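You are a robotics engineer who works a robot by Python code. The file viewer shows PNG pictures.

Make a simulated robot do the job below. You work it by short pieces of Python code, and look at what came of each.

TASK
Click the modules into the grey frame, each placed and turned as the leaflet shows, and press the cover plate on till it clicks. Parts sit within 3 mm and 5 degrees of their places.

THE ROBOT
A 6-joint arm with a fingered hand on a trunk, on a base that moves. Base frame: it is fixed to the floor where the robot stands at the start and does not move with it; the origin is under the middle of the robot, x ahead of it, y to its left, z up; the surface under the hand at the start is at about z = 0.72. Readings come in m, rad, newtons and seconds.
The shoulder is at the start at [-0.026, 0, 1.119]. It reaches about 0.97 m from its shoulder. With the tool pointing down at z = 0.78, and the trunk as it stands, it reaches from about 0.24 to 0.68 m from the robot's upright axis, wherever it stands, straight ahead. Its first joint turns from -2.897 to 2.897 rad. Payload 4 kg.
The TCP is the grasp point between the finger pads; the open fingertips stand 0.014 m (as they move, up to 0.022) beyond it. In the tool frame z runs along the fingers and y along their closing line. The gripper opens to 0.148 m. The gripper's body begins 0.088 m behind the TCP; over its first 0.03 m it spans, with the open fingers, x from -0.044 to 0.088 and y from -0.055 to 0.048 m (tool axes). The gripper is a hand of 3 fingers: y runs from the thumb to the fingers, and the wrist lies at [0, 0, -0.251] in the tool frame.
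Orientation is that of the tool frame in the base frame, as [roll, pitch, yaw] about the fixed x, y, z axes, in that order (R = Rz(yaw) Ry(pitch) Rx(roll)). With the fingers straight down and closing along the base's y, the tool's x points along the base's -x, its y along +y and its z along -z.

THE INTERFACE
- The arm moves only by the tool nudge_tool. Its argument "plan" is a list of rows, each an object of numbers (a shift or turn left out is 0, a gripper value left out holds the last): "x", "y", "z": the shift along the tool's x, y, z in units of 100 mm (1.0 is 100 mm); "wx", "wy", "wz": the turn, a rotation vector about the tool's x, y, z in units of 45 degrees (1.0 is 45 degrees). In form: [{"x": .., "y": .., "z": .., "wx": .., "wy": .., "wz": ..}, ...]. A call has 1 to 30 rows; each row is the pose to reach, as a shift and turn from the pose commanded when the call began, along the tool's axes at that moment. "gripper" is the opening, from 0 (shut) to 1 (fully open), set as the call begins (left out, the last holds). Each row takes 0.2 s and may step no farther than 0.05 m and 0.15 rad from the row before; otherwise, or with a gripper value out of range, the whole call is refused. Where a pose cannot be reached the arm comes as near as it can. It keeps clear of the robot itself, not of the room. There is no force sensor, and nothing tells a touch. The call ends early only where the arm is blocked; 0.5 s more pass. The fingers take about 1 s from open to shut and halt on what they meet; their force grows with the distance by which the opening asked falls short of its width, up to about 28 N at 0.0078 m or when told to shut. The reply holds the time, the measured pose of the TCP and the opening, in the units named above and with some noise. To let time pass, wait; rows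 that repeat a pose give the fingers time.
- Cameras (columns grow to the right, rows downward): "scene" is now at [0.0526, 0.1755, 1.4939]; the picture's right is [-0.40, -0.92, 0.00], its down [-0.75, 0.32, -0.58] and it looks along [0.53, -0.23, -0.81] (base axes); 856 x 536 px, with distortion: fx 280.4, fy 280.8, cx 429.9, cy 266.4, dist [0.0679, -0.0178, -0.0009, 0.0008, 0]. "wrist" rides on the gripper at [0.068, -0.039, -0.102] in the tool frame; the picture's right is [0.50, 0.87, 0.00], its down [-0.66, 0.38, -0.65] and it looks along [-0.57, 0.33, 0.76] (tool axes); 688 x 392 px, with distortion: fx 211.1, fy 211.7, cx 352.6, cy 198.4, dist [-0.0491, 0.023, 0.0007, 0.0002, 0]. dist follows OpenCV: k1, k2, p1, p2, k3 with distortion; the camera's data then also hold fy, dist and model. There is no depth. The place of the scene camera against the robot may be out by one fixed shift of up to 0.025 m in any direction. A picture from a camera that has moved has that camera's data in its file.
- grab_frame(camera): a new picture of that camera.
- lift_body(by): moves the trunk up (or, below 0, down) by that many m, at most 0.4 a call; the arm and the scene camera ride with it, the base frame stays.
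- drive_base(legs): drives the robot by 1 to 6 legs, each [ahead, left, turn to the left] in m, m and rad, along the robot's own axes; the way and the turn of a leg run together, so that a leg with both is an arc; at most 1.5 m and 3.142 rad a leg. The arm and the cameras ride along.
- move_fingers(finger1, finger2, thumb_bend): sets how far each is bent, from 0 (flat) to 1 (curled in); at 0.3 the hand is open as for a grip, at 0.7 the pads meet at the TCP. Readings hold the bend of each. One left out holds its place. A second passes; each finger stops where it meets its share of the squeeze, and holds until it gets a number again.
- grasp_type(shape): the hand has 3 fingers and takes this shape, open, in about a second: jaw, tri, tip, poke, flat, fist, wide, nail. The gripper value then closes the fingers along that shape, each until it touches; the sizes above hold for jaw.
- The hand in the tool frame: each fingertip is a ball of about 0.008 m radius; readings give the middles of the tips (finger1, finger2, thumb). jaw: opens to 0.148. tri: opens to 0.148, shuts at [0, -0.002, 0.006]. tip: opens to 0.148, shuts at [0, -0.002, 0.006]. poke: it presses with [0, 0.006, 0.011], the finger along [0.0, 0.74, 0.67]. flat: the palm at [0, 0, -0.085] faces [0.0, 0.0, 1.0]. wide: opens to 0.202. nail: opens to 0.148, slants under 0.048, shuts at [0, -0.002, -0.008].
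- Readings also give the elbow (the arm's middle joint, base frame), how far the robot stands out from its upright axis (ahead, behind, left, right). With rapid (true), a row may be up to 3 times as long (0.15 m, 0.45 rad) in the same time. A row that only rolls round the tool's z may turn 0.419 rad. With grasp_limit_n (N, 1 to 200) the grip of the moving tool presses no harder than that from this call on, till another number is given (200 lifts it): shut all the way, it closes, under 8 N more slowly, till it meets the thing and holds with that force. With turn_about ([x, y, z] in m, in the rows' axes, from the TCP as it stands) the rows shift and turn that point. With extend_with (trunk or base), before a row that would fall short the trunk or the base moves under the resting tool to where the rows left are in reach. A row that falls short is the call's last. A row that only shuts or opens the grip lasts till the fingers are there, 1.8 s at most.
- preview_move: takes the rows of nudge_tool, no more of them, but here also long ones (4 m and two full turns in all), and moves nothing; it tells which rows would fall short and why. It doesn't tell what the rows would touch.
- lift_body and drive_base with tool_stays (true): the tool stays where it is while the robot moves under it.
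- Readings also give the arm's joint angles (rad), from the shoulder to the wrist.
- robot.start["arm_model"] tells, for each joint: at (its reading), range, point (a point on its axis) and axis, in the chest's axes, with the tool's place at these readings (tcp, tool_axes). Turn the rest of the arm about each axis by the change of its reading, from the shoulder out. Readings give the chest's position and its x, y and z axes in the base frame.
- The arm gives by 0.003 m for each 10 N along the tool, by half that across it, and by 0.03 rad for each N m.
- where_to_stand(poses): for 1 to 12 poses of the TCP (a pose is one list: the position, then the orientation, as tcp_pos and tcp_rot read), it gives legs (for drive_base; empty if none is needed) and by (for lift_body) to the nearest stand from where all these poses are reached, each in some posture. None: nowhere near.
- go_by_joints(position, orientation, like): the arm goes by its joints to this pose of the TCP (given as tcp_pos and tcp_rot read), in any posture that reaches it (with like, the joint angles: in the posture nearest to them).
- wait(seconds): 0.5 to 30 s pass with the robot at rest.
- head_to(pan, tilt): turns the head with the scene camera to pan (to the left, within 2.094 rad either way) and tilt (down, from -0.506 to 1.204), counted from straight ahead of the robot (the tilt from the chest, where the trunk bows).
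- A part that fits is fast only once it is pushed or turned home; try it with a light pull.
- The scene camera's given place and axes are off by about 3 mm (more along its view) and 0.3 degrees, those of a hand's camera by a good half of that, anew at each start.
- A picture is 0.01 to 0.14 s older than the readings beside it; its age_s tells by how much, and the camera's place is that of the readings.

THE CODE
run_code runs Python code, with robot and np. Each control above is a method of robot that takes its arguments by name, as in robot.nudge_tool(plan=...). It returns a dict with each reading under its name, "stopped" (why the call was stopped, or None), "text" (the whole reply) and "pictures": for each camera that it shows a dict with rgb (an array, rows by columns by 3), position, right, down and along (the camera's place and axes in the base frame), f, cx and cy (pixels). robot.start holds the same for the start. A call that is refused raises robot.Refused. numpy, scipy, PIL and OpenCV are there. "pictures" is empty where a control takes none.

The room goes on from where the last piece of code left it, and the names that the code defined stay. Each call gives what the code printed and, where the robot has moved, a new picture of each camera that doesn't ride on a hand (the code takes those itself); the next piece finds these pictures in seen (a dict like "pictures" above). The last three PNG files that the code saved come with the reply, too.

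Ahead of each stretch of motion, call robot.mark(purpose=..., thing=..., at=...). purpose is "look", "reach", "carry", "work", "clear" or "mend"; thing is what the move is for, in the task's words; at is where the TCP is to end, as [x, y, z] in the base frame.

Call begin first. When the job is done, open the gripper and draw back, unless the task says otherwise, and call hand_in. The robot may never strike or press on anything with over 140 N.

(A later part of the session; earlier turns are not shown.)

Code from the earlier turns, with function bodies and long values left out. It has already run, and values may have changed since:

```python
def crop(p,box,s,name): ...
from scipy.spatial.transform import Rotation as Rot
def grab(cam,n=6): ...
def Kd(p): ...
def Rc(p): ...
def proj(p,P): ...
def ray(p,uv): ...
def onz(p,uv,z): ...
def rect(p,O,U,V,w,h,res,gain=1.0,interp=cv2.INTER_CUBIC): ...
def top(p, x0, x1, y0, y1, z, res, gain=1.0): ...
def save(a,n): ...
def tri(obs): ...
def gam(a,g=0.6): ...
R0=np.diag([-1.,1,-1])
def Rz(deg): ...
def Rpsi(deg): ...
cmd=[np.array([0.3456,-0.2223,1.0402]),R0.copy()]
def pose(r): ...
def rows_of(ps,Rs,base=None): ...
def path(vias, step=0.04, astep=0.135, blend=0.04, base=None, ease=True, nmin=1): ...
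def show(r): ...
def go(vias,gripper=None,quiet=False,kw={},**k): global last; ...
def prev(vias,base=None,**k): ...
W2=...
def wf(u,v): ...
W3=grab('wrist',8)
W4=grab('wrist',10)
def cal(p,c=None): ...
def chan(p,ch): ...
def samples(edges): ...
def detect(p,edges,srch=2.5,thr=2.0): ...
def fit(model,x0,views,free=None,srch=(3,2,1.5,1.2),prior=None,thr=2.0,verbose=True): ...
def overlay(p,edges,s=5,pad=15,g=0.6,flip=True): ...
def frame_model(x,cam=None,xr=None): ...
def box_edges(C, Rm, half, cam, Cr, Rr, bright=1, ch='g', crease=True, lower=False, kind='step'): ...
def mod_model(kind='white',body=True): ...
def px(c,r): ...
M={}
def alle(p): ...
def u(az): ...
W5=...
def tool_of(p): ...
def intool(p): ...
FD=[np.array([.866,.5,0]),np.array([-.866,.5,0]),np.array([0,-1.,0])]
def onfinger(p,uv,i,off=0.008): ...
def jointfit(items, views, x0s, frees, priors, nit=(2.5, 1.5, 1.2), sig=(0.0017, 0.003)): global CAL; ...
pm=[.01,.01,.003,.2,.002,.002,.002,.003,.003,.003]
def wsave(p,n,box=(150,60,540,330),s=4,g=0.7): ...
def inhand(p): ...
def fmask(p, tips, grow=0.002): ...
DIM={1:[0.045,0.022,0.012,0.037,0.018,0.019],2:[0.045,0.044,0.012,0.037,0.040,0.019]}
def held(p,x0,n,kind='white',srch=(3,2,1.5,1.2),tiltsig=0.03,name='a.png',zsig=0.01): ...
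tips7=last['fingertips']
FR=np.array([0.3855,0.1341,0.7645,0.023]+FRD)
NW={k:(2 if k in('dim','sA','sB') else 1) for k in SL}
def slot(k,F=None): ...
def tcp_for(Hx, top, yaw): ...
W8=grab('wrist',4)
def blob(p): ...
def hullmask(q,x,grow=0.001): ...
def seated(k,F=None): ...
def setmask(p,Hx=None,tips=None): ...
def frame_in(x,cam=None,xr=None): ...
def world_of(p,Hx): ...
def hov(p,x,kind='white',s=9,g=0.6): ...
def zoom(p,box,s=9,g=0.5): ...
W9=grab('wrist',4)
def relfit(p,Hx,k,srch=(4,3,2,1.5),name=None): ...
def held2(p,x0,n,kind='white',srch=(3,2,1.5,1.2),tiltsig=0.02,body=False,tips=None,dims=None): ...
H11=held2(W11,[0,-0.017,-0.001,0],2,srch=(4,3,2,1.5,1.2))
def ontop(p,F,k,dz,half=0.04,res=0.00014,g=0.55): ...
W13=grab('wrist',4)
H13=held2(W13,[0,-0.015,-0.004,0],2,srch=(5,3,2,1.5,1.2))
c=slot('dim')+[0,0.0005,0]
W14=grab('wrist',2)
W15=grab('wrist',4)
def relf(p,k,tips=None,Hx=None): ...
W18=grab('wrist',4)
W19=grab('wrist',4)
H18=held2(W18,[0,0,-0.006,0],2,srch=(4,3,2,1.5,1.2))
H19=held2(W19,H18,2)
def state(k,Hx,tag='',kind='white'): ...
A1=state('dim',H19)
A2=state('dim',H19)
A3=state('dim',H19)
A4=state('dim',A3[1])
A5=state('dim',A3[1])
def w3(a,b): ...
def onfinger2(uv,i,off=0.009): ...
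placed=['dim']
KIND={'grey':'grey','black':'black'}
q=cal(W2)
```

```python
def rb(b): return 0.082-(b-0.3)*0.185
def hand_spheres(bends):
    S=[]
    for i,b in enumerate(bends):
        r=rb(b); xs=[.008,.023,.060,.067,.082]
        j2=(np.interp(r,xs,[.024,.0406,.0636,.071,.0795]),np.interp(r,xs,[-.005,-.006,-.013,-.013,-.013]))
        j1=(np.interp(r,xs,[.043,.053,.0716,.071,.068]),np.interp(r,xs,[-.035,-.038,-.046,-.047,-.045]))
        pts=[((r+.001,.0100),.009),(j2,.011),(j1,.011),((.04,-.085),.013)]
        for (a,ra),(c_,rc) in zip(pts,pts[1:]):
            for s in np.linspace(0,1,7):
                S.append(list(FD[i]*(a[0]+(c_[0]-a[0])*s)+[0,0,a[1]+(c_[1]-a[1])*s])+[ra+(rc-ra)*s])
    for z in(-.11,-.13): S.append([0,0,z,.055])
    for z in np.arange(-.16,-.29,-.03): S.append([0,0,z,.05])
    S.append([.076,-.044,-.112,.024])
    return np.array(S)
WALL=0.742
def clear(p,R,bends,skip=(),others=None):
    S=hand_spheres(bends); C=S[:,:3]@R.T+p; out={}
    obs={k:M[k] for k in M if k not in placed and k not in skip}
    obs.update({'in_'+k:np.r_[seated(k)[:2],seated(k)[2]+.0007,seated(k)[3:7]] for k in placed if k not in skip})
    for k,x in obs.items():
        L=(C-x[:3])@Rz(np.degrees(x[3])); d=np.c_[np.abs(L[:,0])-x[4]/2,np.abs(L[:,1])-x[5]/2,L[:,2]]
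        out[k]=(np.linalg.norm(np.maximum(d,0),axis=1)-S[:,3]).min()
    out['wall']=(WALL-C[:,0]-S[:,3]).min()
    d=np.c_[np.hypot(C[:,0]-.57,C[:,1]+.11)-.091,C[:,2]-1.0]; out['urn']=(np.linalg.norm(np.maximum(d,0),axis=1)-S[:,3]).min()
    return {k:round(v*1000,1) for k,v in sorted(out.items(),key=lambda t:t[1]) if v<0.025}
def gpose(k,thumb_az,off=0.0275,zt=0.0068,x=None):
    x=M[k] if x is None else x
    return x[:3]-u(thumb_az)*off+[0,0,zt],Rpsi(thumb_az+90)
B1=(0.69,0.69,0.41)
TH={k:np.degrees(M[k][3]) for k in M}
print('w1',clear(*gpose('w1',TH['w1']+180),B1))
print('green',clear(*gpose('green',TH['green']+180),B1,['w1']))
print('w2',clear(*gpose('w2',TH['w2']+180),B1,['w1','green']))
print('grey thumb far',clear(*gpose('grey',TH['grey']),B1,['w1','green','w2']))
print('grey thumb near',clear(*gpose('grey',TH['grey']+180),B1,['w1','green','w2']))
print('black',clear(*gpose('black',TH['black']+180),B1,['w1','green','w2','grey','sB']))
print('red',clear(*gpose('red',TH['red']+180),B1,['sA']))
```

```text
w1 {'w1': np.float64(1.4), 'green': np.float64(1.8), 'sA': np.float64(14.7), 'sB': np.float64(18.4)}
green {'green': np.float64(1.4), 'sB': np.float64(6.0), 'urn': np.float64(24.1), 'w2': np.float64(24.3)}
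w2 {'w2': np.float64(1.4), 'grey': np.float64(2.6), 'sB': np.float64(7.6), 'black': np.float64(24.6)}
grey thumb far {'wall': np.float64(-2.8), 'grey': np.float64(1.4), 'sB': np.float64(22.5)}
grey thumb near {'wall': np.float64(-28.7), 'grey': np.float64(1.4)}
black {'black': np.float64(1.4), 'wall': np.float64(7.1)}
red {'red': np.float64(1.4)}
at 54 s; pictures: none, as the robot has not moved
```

```python
def psi_path(vias):
    # vias [(p,psi deg)] -> split so that no leg turns over 90 deg
    out=[]; p0=cmd[0]; a0=PSI[0]
    for p,a in vias:
        n=max(1,int(np.ceil(abs(a-a0)/90)))
        for i in range(1,n+1): out.append((p0+(np.array(p)-p0)*i/n,Rpsi(a0+(a-a0)*i/n)))
        p0,a0=np.array(p),a
    return out
PSI=[np.degrees(Rot.from_matrix(cmd[1]@R0.T).as_rotvec()[2])]
def gop(vias,**k):
    k.setdefault('astep',0.143); r=go(psi_path(vias),**k); PSI[0]=vias[-1][1]; return r
robot.mark(purpose="clear",thing="dimmer module",at=[c[0],c[1],0.815])
go([(cmd[0]-[0,0,0.001],cmd[1])],gripper=0.73,nmin=1,kw=dict(grasp_limit_n=14),quiet=True)
k='w1'; g,_=gpose(k,TH[k]+180); ps=TH[k]-90
robot.mark(purpose="reach",thing="white switch module",at=list(g))
gop([(cmd[0]+[0,0,0.04],PSI[0]),(g+[0,0,0.05],ps+15),(g+[0,0,0.03],ps)])
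r=robot.move_fingers(finger1=0.69,finger2=0.69); last=r; print(r['fingertips'])
W20=grab('wrist',4)
def refit(k,p,tips=None,name=None,free=[0,1,3]):
    p['mask']=fmask(p,tips or last['fingertips'])
    x=fit(mod_model(KIND.get(k,'white')),M[k],[p],free=free,srch=(4,2.5,1.5,1.2),thr=1.2)
    print(k,'moved mm',np.round((x-M[k])[:3]*1000,1),'deg',np.round(np.degrees(x[3]-M[k][3]),1))
    if name: save(overlay(p,mod_model()(x,cal(p)['position'],x),6,40),name)
    return x
xw=refit(k,W20,name='b.png'); print('hand',tool_of(W20)[0]-cmd[0])
wsave(W20,'a.png',(0,0,688,392),2)
```

```text
t 59.8 stop None tcp [0.5486 0.1053 0.7907] err mm [0.4 0.4 0.7] deg [-0.19  0.24  0.25] grip 0.1065 bend [0.41, 0.41, 0.42] q [0.147, 0.799, 0.0, 1.634, 0.035, 0.576, 1.471]
[[0.0345, 0.0201, 0.0103], [-0.034, 0.0191, 0.0096], [0.0005, -0.0625, 0.0059]]
n 60 med res px 0.4
w1 moved mm [2.5 2.4 0. ] deg 0.0
hand [-0.00097509 -0.00029487  0.00061939]
at 61 s; pictures: scene, b.png, a.png
```

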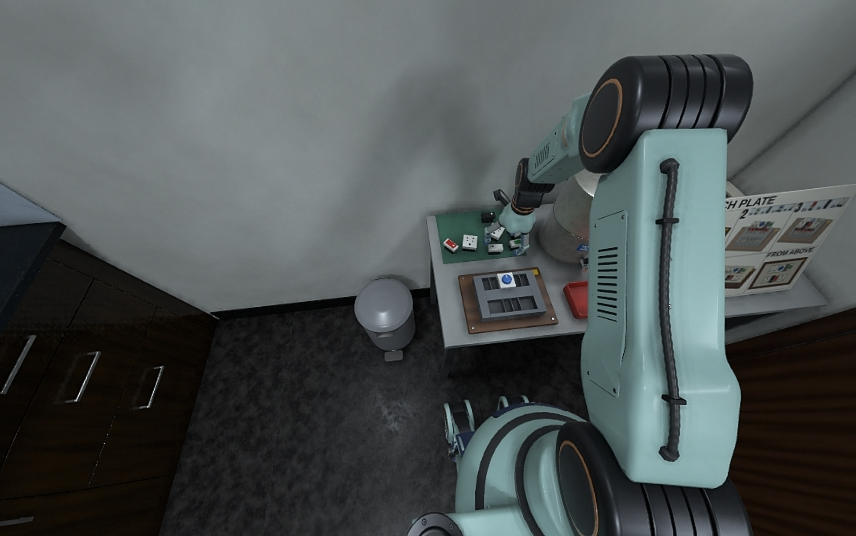

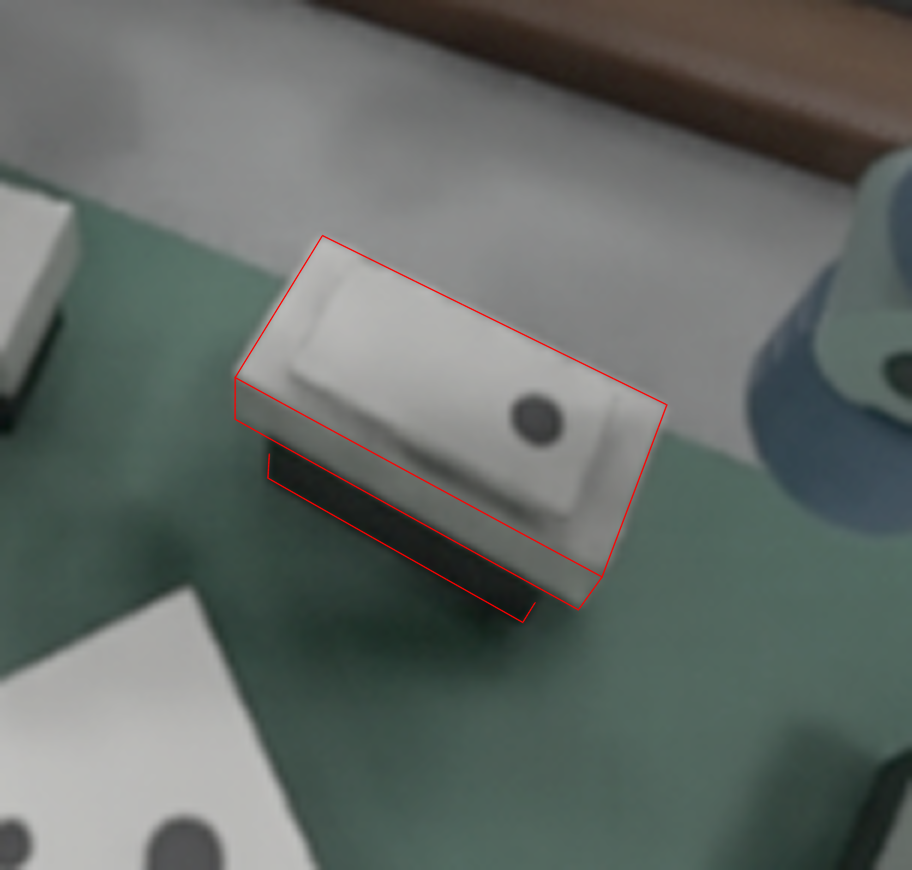

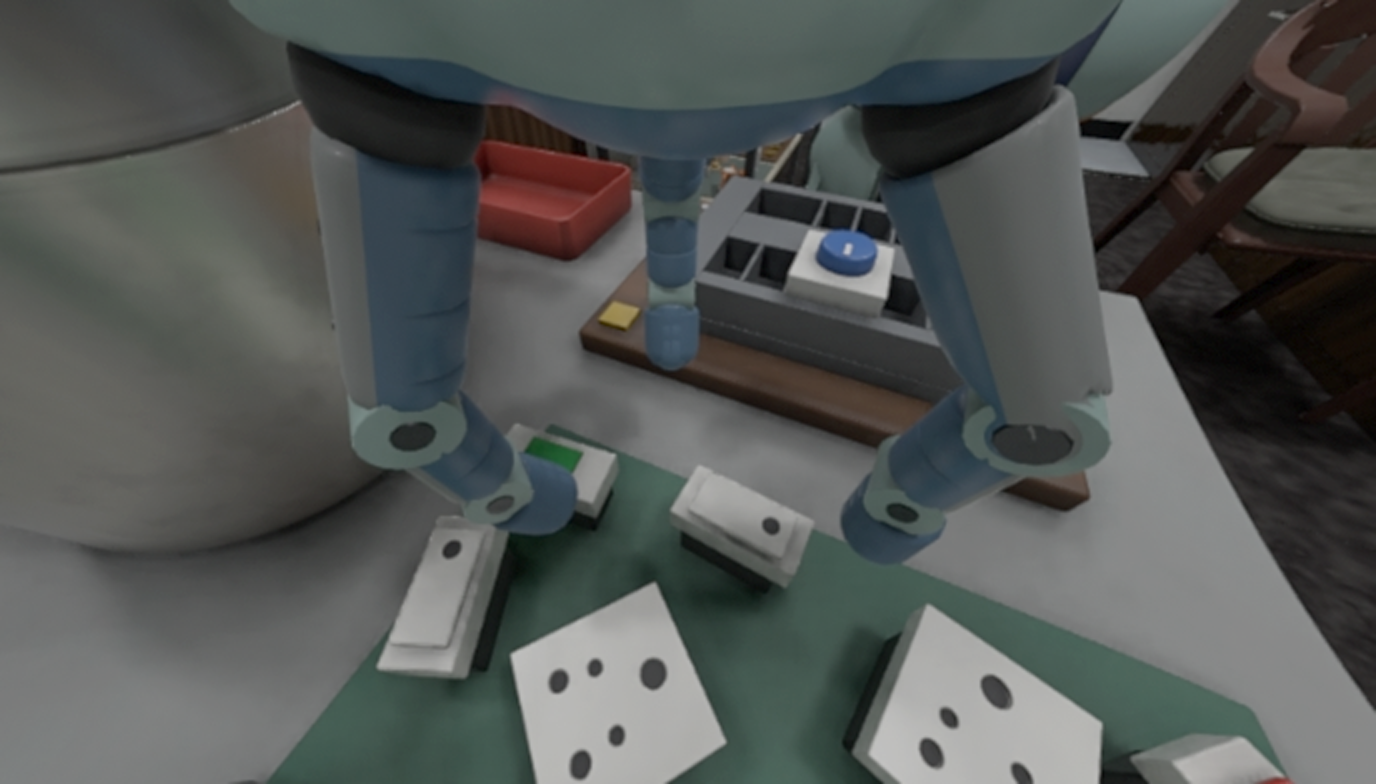

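```python
print(last['text'])
p=grab('wrist',1); wsave(p,'a.png',(0,0,688,392),1)
```

```text
time_s: 61.1
tcp_pos: [0.5486, 0.1054, 0.7909]
tcp_rot: [3.14, 0.004, -0.072]
grip_width: 0.0741
shape: fingers
bend: [0.52, 0.52, 0.42]
fingertips: [[0.0345, 0.0201, 0.0103], [-0.034, 0.0191, 0.0096], [0.0005, -0.0625, 0.0059]]
joint angles: [0.147, 0.798, 0.0, 1.635, 0.035, 0.574, 1.468]
elbow: [0.333, 0.1481, 1.3114]
trunk travel left (down, up): [-0.27, 0.047]
robot x, y, heading: [0.0375, 0.1867, 0.002]
stands out: [0.607, 0.282, 0.341, 0.26]
chest position: [-0.0177, 0.1859, 1.1239]
chest axes: [[0.9905, 0.0, -0.1378], [0.0, 1.0, 0.0], [0.1378, 0.0, 0.9905]]
head pan, tilt: [-0.099, 1.051]
at 61 s; pictures: a.png
```

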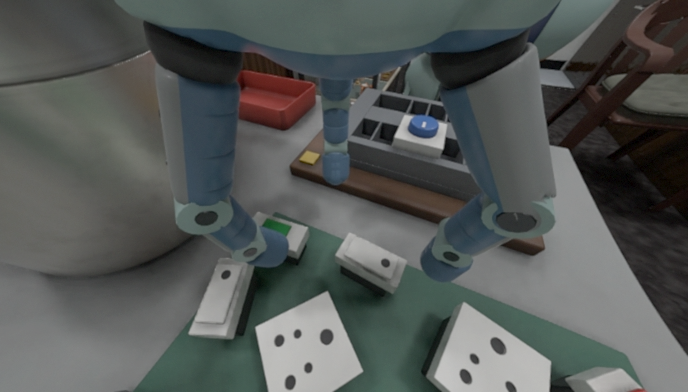

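```python
r=robot.move_fingers(finger1=0.69,finger2=0.69); last=r; print(r['bend'],r['fingertips'])
W21=grab('wrist',4)
tips20=[[0.0345,0.0201,0.0103],[-0.034,0.0191,0.0096],[0.0005,-0.0625,0.0059]]
setmask(W20,None,tips20); setmask(W21)
W5['mask']=fmask(W5,[[0.0194,0.0118,0.0066],[-0.0203,0.0119,0.0061],[-0.0005,-0.0603,0.0065]])
views=[W3,W4,W5,W8,W20,W21,W14]
M['w1'][:2]+=[0.001,0.001]
items=[(frame_model,[0,1,3,4,5,6])]+[(mod_model(),v) for v in([0,1,4,5],[0,1,4,5],[0,1,2,4,5],[0,1,4,5])]
ks=['w1','sB','sA','green']
xs=jointfit(items,views,[FR]+[M[k] for k in ks],[list(range(10))]+[[0,1,2,3]]*4,[[1]*10]+[pm]*4,nit=(4,3,2,1.5))
for x in xs: print(np.round(x[:4],4))
print(xs[0])
save(overlay(W21,frame_model(xs[0])+sum([mod_model()(x,cal(W21)['position'],x) for x in xs[1:]],[]),4),'b.png')
```

```text
[0.67, 0.68, 0.42] [[0.0106, 0.0064, 0.007], [-0.0088, 0.006, 0.006], [0.0005, -0.0625, 0.0059]]
med 0.19579074928790632 CAL mm [ 0.09 -0.37 -0.02] deg [-0.257  0.245 -0.033]
[0.3866 0.1346 0.7683 0.0282]
[ 0.5516  0.1335  0.7536 -1.6441]
[0.6153 0.1198 0.7537 2.4838]
[0.5809 0.2101 0.7538 2.9018]
[0.5626 0.061  0.7541 1.6883]
[0.38659605 0.13456215 0.76834233 0.02817415 0.13007374 0.03891565
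 0.06991203 0.02202517 0.17596866 0.12775252]
at 62 s; pictures: scene, b.png
```

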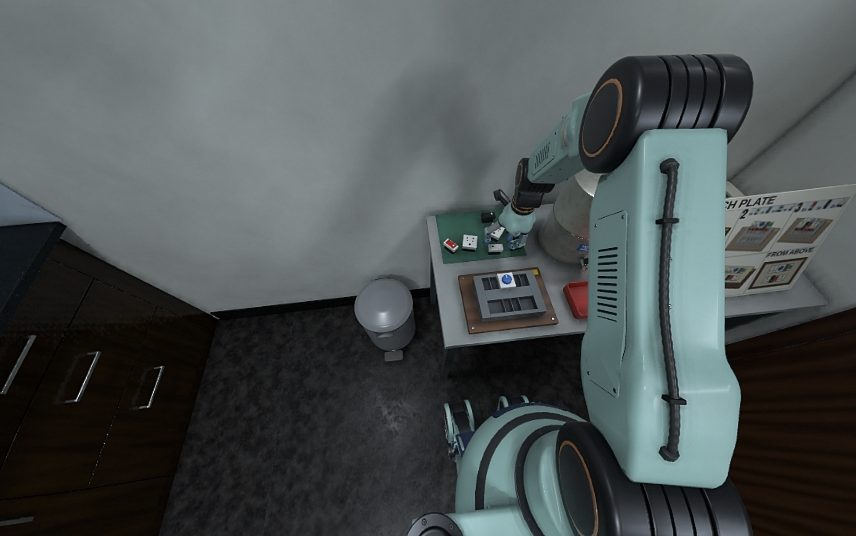

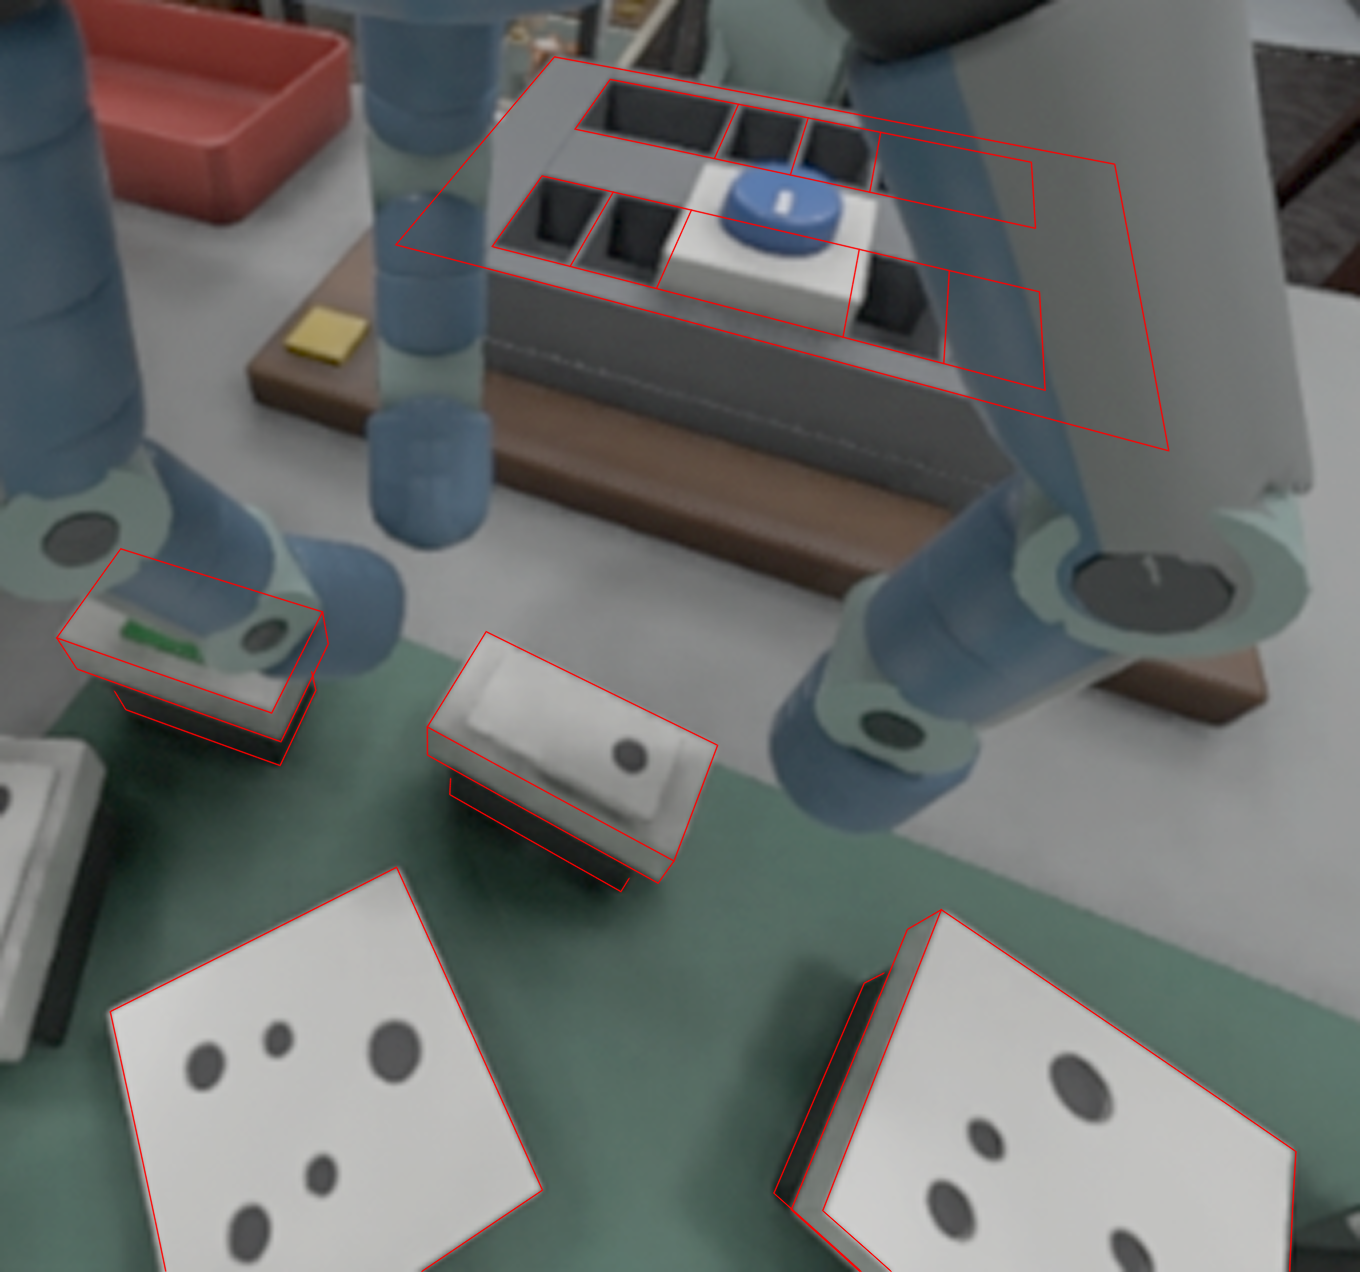

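```python
FR=np.array([0.3866,0.1346,0.7683,0.027,0.1301,0.0389,0.0700,0.0220,0.176,0.1278])
for k_,x in zip(ks,xs[1:]): M[k_][:4]=x[:4]
for k_ in('red','w2','grey','black'):
    M[k_][2]=0.7537; M[k_]=fit(mod_model(KIND.get(k_,'white')),M[k_],[W3,W4],free=[0,1,3],srch=(2.5,2,1.5,1.2),thr=1.5,verbose=False); print(k_,np.round(M[k_][:3],4),np.round(np.degrees(M[k_][3]),1))
TH={k:np.degrees(M[k][3]) for k in M}
# module sizes from many views
for k_,v in (('sA',[W3,W4,W5,W20,W21]),('sB',[W3,W4,W20,W21]),('w1',[W3,W4,W20,W21,W8])):
    x=fit(mod_model(),M[k_],v,srch=(1.5,1.2),prior=[.01,.01,.003,.2,.001,.001,.0005,.002,.002,.002]); print(k_,np.round(x[:3],4),np.round(x[4:]*1000,1))
sv=last; placed=[]
for nm,p,Hx,tp in(('home',A5[0],A5[1],[[0.0266,0.0155,0.0057],[-0.0292,0.0162,0.0063],[0.0003,-0.0257,0.0055]]),('catch',W13,H13,[[0.0222,0.0128,0.006],[-0.0199,0.0127,0.0059],[-0.0003,-0.0598,0.0064]]),('touch',W9,H11,tips7)):
    last={'fingertips':tp}; Hh=held2(p,Hx,2,tiltsig=0.01); F,d,_=relfit(p,Hh,'dim'); print(nm,'hand over frame',(tool_of(p)[0][2]-F[2])*1000)
last=sv; placed=['dim']
```

```text
red [0.5748 0.2717 0.7537] 41.4
w2 [0.614  0.0586 0.7537] 23.2
grey [0.6899 0.0581 0.7537] 12.7
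black [0.6827 0.1306 0.7537] 94.1
n 374 med res px 0.106
sA [0.5809 0.21   0.754 ] [45.  43.4 12.2 36.6 40.6 19.9]
n 252 med res px 0.092
sB [0.6154 0.1197 0.7537] [45.5 43.8 12.3 38.  40.  18.8]
n 317 med res px 0.105
w1 [0.5516 0.1335 0.7535] [45.1 21.8 11.  36.9 19.4 19. ]
n 57 med res px 0.095
held mm [ 1.1  2.9 -6.7] yaw 0.3 tilt [ 0.2 -1.2]
n 152 med res px 0.1
frame [0.3857 0.1345 0.7695] [1.76 0.13 0.14] seat - module mm [-0.9 -0.8  1.6] dyaw 0.3
home hand over frame 17.072201349936034
n 60 med res px 0.098
held mm [  0.1 -15.1  -8. ] yaw 0.4 tilt [ 1.1 -1.7]
n 136 med res px 0.1
frame [0.3866 0.1342 0.7689] [1.71 0.23 0.2 ] seat - module mm [-0.8  0.2  0.3] dyaw 0.1
catch hand over frame 19.646817641035152
n 51 med res px 0.084
held mm [  1.1 -16.   -3.5] yaw 0.6 tilt [ 3.5 -1.8]
n 131 med res px 0.099
frame [0.3866 0.135  0.7689] [1.69 0.28 0.15] seat - module mm [-1.4  0.6 -1.9] dyaw -0.2
touch hand over frame 17.328429367300615
at 62 s; pictures: none, as the robot has not moved
```

```python
DIM={1:[0.0448,0.0215,0.0118,0.037,0.0185,0.019],2:[0.0448,0.0434,0.0118,0.037,0.040,0.019]}
for k_ in M: M[k_][4:]=DIM[NW[k_]]
k='w1'; g1,R=gpose(k,TH[k]+180,0.027,0.0058); g2,_=gpose(k,TH[k]+180,0.0255,0.0058)
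print(clear(g2,R,(0.675,0.675,0.42)))
gop([(g1+[0,0,0.012],TH[k]-90),(g2,TH[k]-90)],step=0.015,blend=0.003)
r=robot.move_fingers(finger1=0.70,finger2=0.70,thumb_bend=0.56); last=r; show(r); print(r['fingertips'])
W22=grab('wrist',4)
Hx=held2(W22,[0,-0.022,-0.006,np.pi/2],1,body=True,srch=(5,3,2,1.5,1.2))
save(hov(W22,Hx,s=8),'a.png'); wsave(W22,'b.png',s=3)
```

```text
{'w1': np.float64(1.0), 'green': np.float64(1.2), 'sA': np.float64(14.6), 'sB': np.float64(16.6)}
t 63.6 stop None tcp [0.5493 0.109  0.7606] err mm [-0.5  1.   1.2] deg [-0.07  0.24  0.08] grip 0.0528 bend [0.69, 0.69, 0.42] q [0.14, 0.862, 0.0, 1.611, 0.035, 0.534, 1.475]
t 64.6 stop None tcp [0.5494 0.1083 0.7619] err mm [-0.4  0.3  2.5] deg [0.05 0.23 0.08] grip 0.0409 bend [0.68, 0.68, 0.48] q [0.14, 0.86, 0.0, 1.613, 0.037, 0.534, 1.471]
[[0.0081, 0.0077, 0.0069], [-0.0063, 0.0069, 0.0072], [0.0003, -0.0483, 0.0058]]
n 46 med res px 0.087
held mm [ -1.2 -20.8  -7.2] yaw 90.9 tilt [1.  1.7]
at 65 s; pictures: scene, a.png, b.png
```

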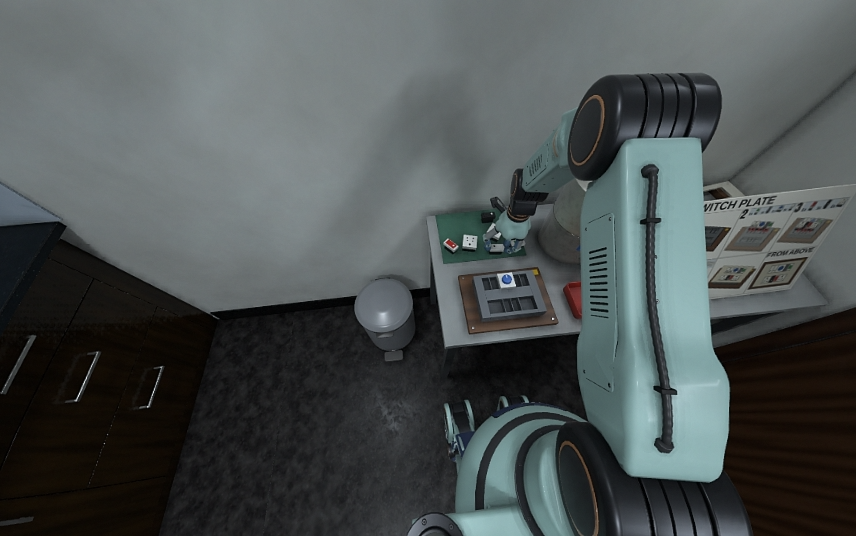

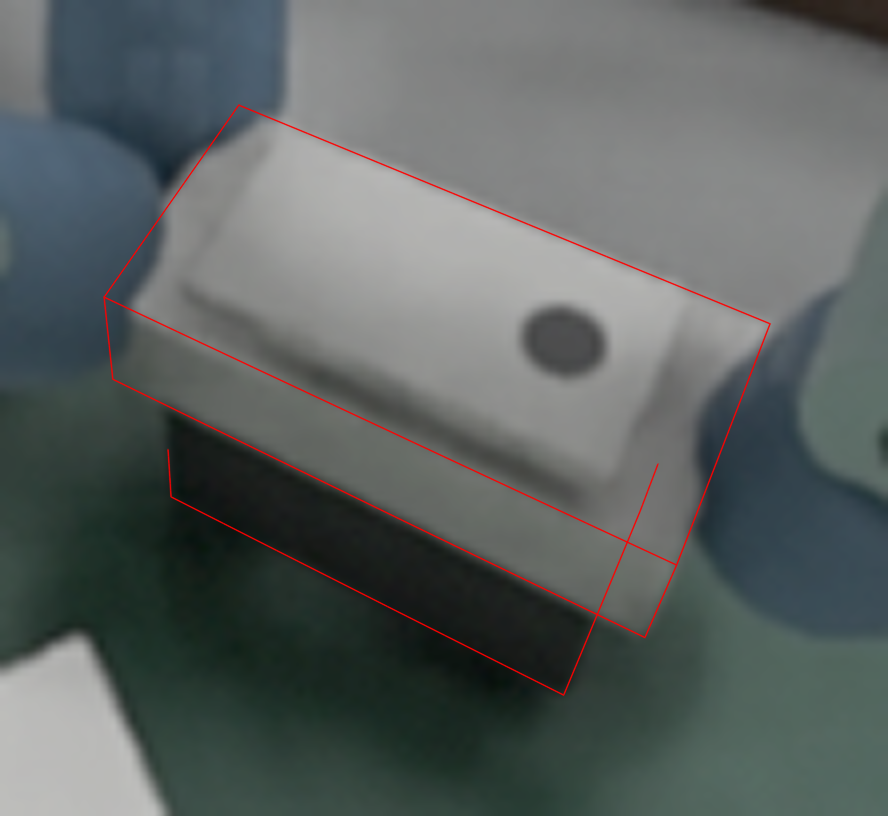

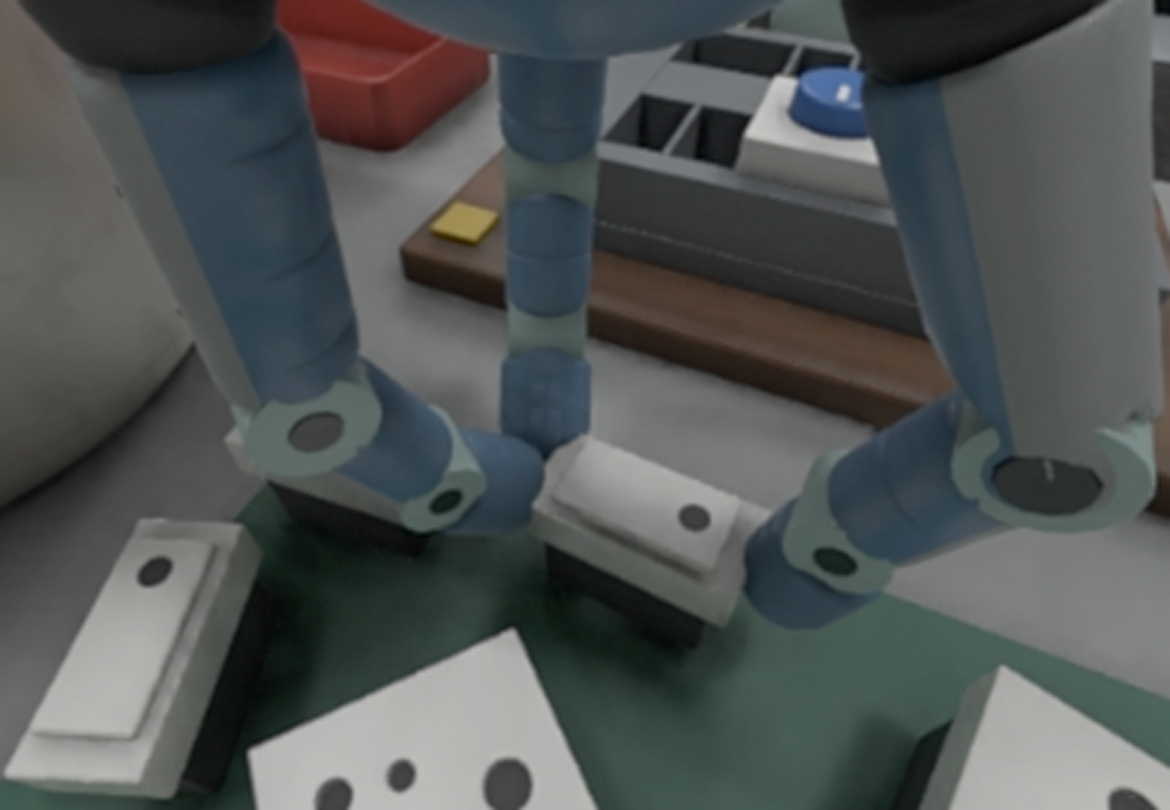

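```python
robot.mark(purpose="carry",thing="white switch module",at=list(slot('w1')+[0.021,0,0.019]))
gop([(cmd[0]+[0,0,0.018],PSI[0])],step=0.012)
print(last['fingertips'])
W23=grab('wrist',4)
Hx=held2(W23,Hx,1,body=True,srch=(4,3,2,1.5,1.2),tiltsig=0.04)
save(hov(W23,Hx,s=8),'a.png')
```

```text
t 65.7 stop None tcp [0.5506 0.1082 0.7788] err mm [0.8 0.2 1.4] deg [-0.08  0.18  0.08] grip 0.0409 bend [0.68, 0.68, 0.48] q [0.141, 0.826, 0.0, 1.623, 0.033, 0.559, 1.475]
[[0.0081, 0.0077, 0.0069], [-0.0063, 0.0069, 0.0072], [-0.0001, -0.0491, 0.0052]]
n 54 med res px 0.019
held mm [ -1.  -21.1  -7.5] yaw 90.7 tilt [1.1 2. ]
at 66 s; pictures: scene, a.png
```

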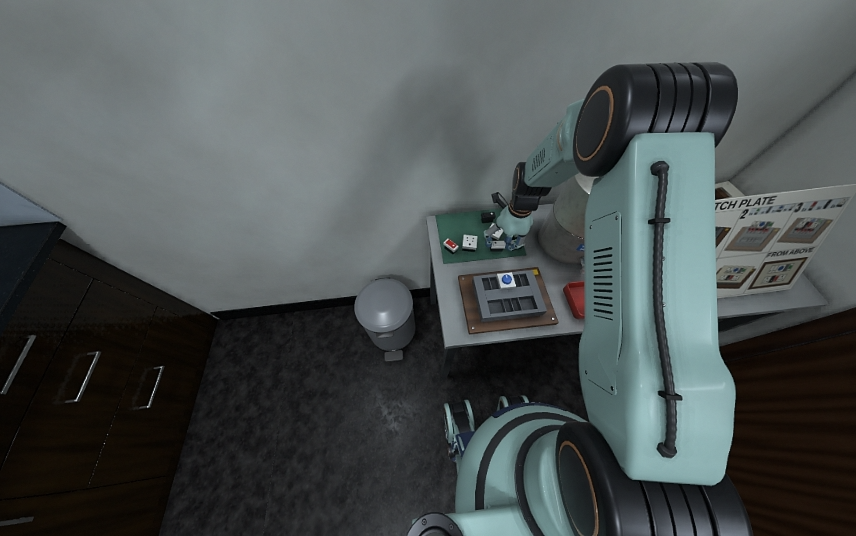

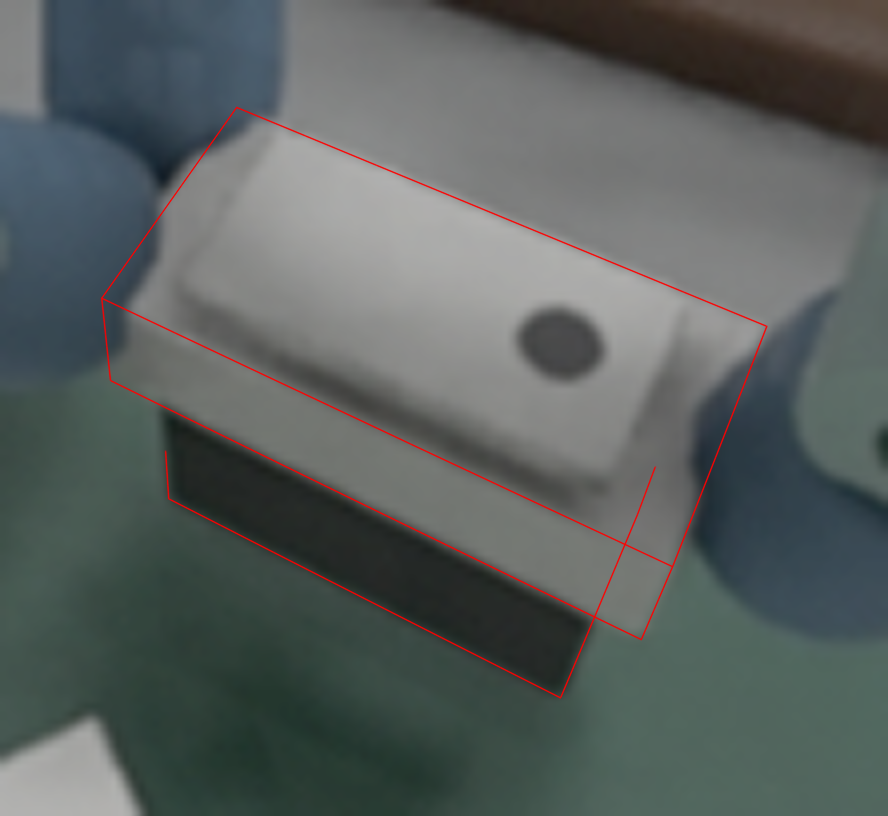

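```python
HOME=0.0118
def carry(k,Hx,yaw_off=0,ps_hint=-90,hov_=0.015,via=[],bias=(0,0)):
    t=np.degrees(FR[3]); top_=slot(k)+[bias[0],bias[1],0.0308+hov_]
    ps=t+yaw_off-np.degrees(Hx[3]); ps=(ps-ps_hint+180)%360-180+ps_hint
    p=top_-Rz(ps)@Hx[:3]
    z=p[2]+0.016
    v=[(np.array([cmd[0][0],cmd[0][1],max(z-0.01,cmd[0][2])]),PSI[0])]+via+[(np.array([p[0],p[1],z]),ps),(p,ps)]
    return gop(v,step=0.035,blend=0.025)
def measure(k,Hx,name='a.png',body=True,tiltsig=0.015,refit_=True):
    p=grab('wrist',4); kind=KIND.get(k,'white')
    Hh=held2(p,Hx,NW[k],kind,body=body,tiltsig=tiltsig,srch=(2,1.5,1.2)) if refit_ else Hx
    F,d,dy=relfit(p,Hh,k)
    t,R=tool_of(p); Hw=R@R0.T; Rm=Hw@Rot.from_euler('xyz',[Hh[10],Hh[11],Hh[3]]).as_matrix()
    Rf=Rot.from_rotvec([F[10],F[11],0]).as_matrix()
    d=d+(Rf@(slot(k,F)-F[:3])-(slot(k,F)-F[:3]))
    nrm=Rf.T@Rm[:,2]
    print('top err',np.round(d*1000,1),'bottom err',np.round((d[:2]+nrm[:2]*0.031)*1000,1),'lean deg',np.round(np.degrees(nrm[:2]),1),'hand over frame',round((t[2]-F[2])*1000,1),'cmd',round((cmd[0][2]-FR[2])*1000,1))
    if name:
        q=inhand(p); a=overlay(q,mod_model(kind)(Hh,cal(q)['position'],Hh),6,35,0.5); b=overlay(p,frame_in(F),2,5)
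        n=max(len(a),len(b)); pad=lambda z:np.pad(z,((0,n-len(z)),(0,0),(0,0))); save(np.hstack([pad(a),pad(b)]),name)
    return p,Hh,F,d,dy,nrm
Hw1=Hx.copy()
carry('w1',Hx)
m=measure('w1',Hx)
```

```text
t 69.0 stop None tcp [0.4422 0.1677 0.8217] err mm [ 0.4 -0.1  0.1] deg [ 0.   -0.03  0.16] grip 0.0409 bend [0.68, 0.68, 0.48] q [0.044, 0.562, 0.0, 2.075, 0.019, 0.367, -0.079]
n 62 med res px 0.151
held mm [ -1.4 -21.2  -7.5] yaw 91.3 tilt [-0.5  1.4]
n 160 med res px 0.099
frame [0.3886 0.1355 0.7684] [ 1.59  0.08 -0.06] seat - module mm [  1.4   2.1 -33.7] dyaw -0.7
top err [  1.4   2.1 -33.6] bottom err [2.2 2.3] lean deg [1.5 0.5] hand over frame 53.2 cmd 53.3
at 69 s; pictures: scene, a.png
```

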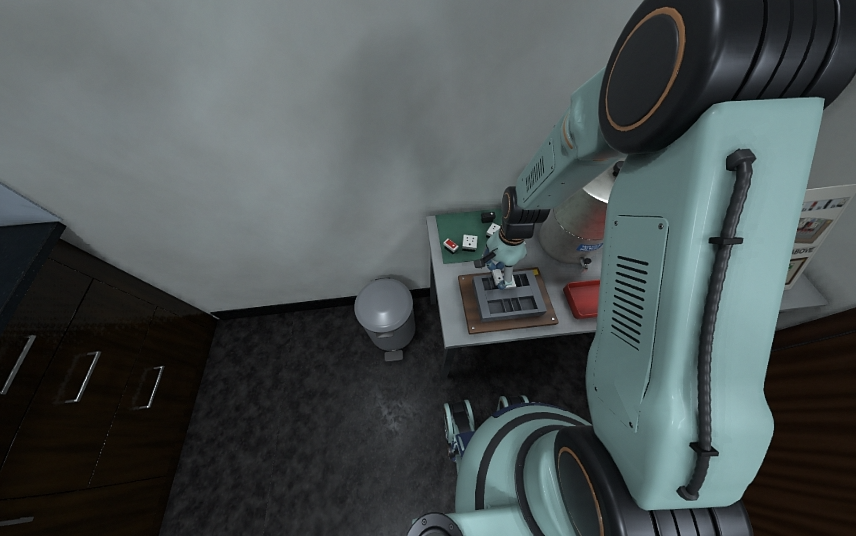

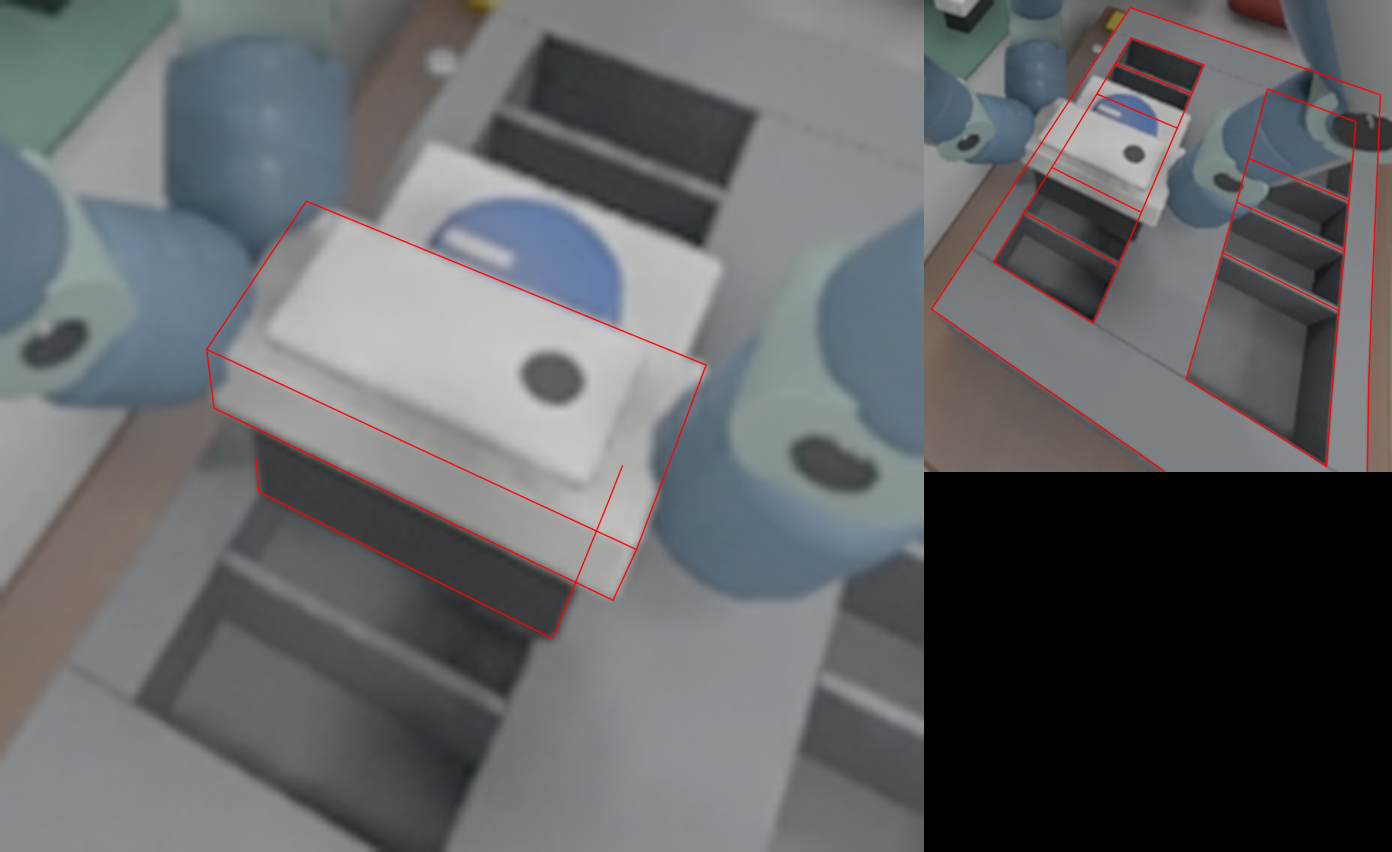

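```python
def aim(m,bias=(0,0),wl=0.7,Hh=None):
    # commanded pose that puts the held module upright on its seat
    p,Hm,F,d,dy,nrm=m; Hm=Hm if Hh is None else Hh
    Hw=cmd[1]@R0.T; top_=cmd[0]+Hw@Hm[:3]; bot=top_-nrm*0.031
    dR=Rz(dy*0.8)@Rot.from_rotvec(np.cross(nrm,[0,0,1.])*wl).as_matrix()
    tgt_bot=top_+d-[0,0,0.031]+[bias[0],bias[1],HOME-0.012]
    return tgt_bot+dR@(cmd[0]-bot),dR@cmd[1]
seat,Rs=aim(m,(0,0.0001))
print(seat,seat-cmd[0])
go([(seat+[0,0,0.027],Rs),(seat+[0,0,0.015],Rs)],step=0.007,blend=0.002)
m2=measure('w1',m[1],body=False,refit_=False)
print(last['fingertips'])
```

```text
[0.44333752 0.16980694 0.78811552] [ 0.00150199  0.00198082 -0.03345266]
t 70.1 stop None tcp [0.4432 0.169  0.8027] err mm [-0.1 -0.8 -0.4] deg [ 0.07 -0.    0.21] grip 0.0409 bend [0.68, 0.68, 0.48] q [0.042, 0.604, 0.0, 2.075, 0.045, 0.307, -0.094]
n 140 med res px 0.101
frame [0.3874 0.136  0.7676] [ 1.54 -0.08  0.  ] seat - module mm [ -0.7  -0.6 -15.5] dyaw -0.1
top err [ -0.7  -0.6 -15.5] bottom err [-0.4 -0.6] lean deg [0.5 0. ] hand over frame 35.3 cmd 34.8
[[0.0069, 0.0067, 0.0071], [-0.0063, 0.0069, 0.0072], [-0.0001, -0.0491, 0.0052]]
at 70 s; pictures: scene, a.png
```

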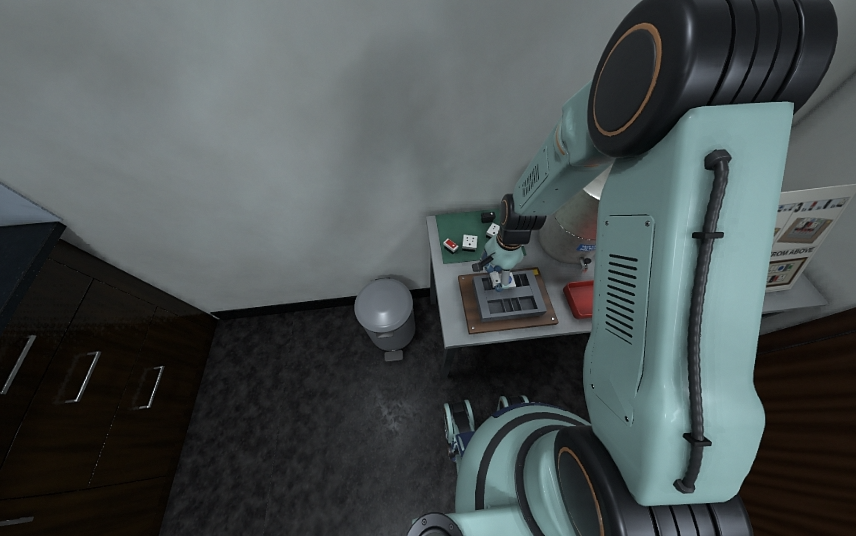

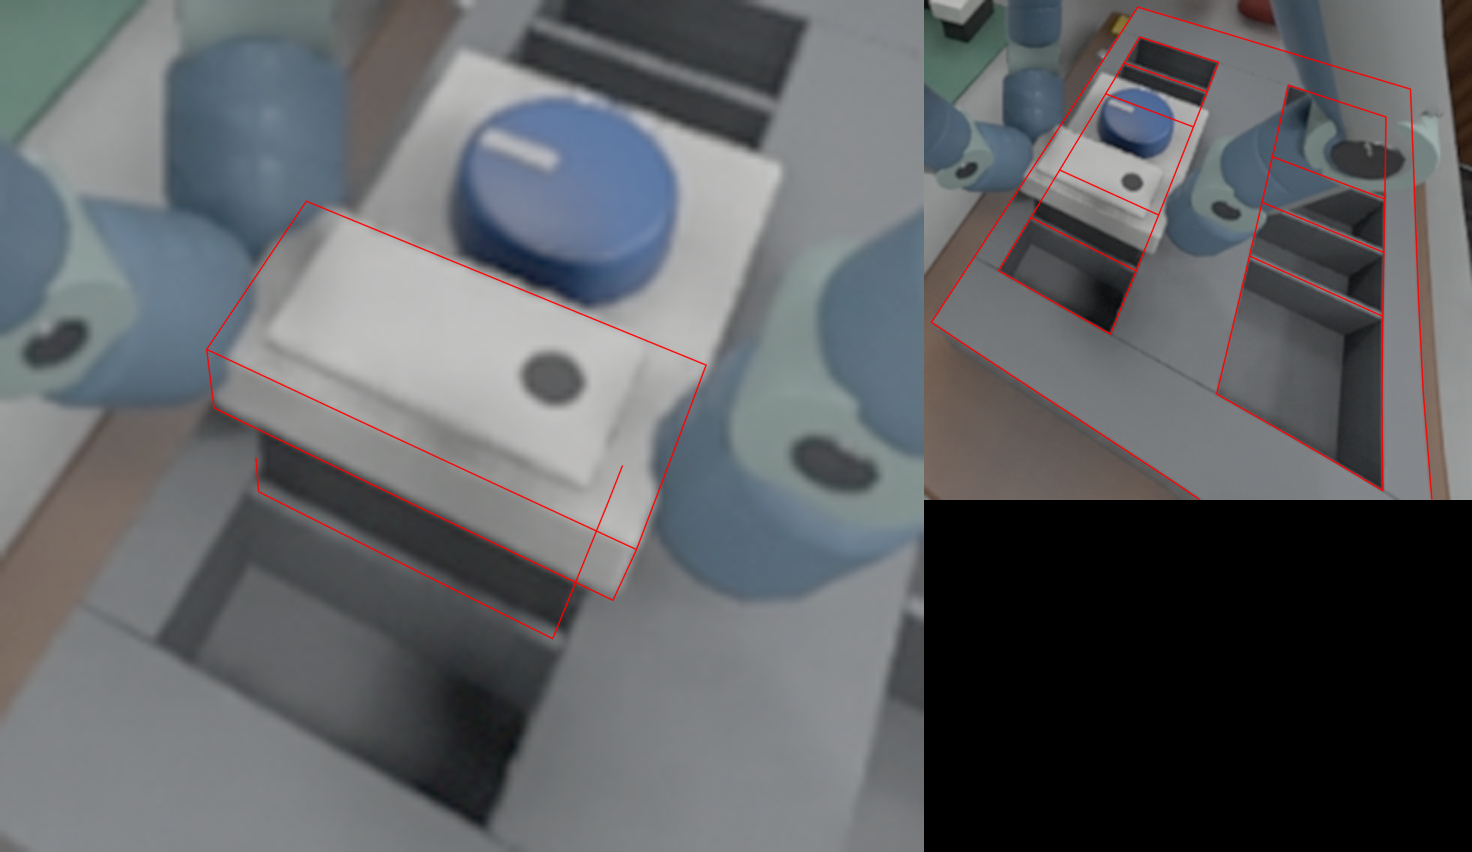

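```python
def home_and_pull(k,Hx,seat,Rs,push=0.0055,pull=0.0014):
    robot.mark(purpose="work",thing=NAME[k],at=list(seat))
    go([(seat+[0,0,0.003],Rs),(seat-[0,0,push],Rs)],step=0.005,blend=0.0)
    a=measure(k,Hx,name=None,body=False,tiltsig=0.01)
    return a
def pull(k,a,pl=0.0015):
    # neutral height from the pressed picture, then a pull of about 4 N
    hand=tool_of(a[0])[0][2]-a[2][2]
    z=FR[2]+hand-BASE[0]+0.0008+pl
    go([(np.array([cmd[0][0],cmd[0][1],z]),cmd[1])],step=0.003)
    b=measure(k,a[1],name=None,body=False,tiltsig=0.01)
    save(np.hstack([ontop(x[0],x[2],k,0.0118) for x in(a,b)]),'b.png')
    return b
NAME={'w1':'white switch module','w2':'white switch module','green':'green lamp module','grey':'grey blank module','black':'black switch module','red':'red switch module','sA':'socket module','sB':'socket module'}
BASE=[0.0003]
seat=seat+[-0.0005,-0.0003,0]
a=home_and_pull('w1',m[1],seat,Rs)
print(last['fingertips'])
save(np.hstack([ontop(a[0],a[2],'w1',0.0118),ontop(a[0],a[2],'w1',0.0)]),'b.png'); save(hov(a[0],a[1],s=7),'a.png')
```

```text
t 71.6 stop None tcp [0.4438 0.1695 0.7858] err mm [ 1.  -0.   3.2] deg [0.07 0.11 0.33] grip 0.0411 bend [0.69, 0.69, 0.48] q [0.042, 0.649, 0.0, 2.061, 0.047, 0.279, -0.098]
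n 44 med res px 0.098
held mm [ -0.2 -21.7  -7.9] yaw 90.6 tilt [-2.6  1.5]
n 128 med res px 0.103
frame [0.3867 0.1354 0.7689] [ 1.59  0.08 -0.2 ] seat - module mm [-0.   1.1  2.3] dyaw 0.4
top err [-0.   1.1  2.5] bottom err [0.4 2.3] lean deg [0.8 2.3] hand over frame 17.9 cmd 14.3
[[0.0069, 0.0067, 0.0071], [-0.0063, 0.0069, 0.0072], [-0.0001, -0.0491, 0.0052]]
at 72 s; pictures: scene, b.png, a.png
```

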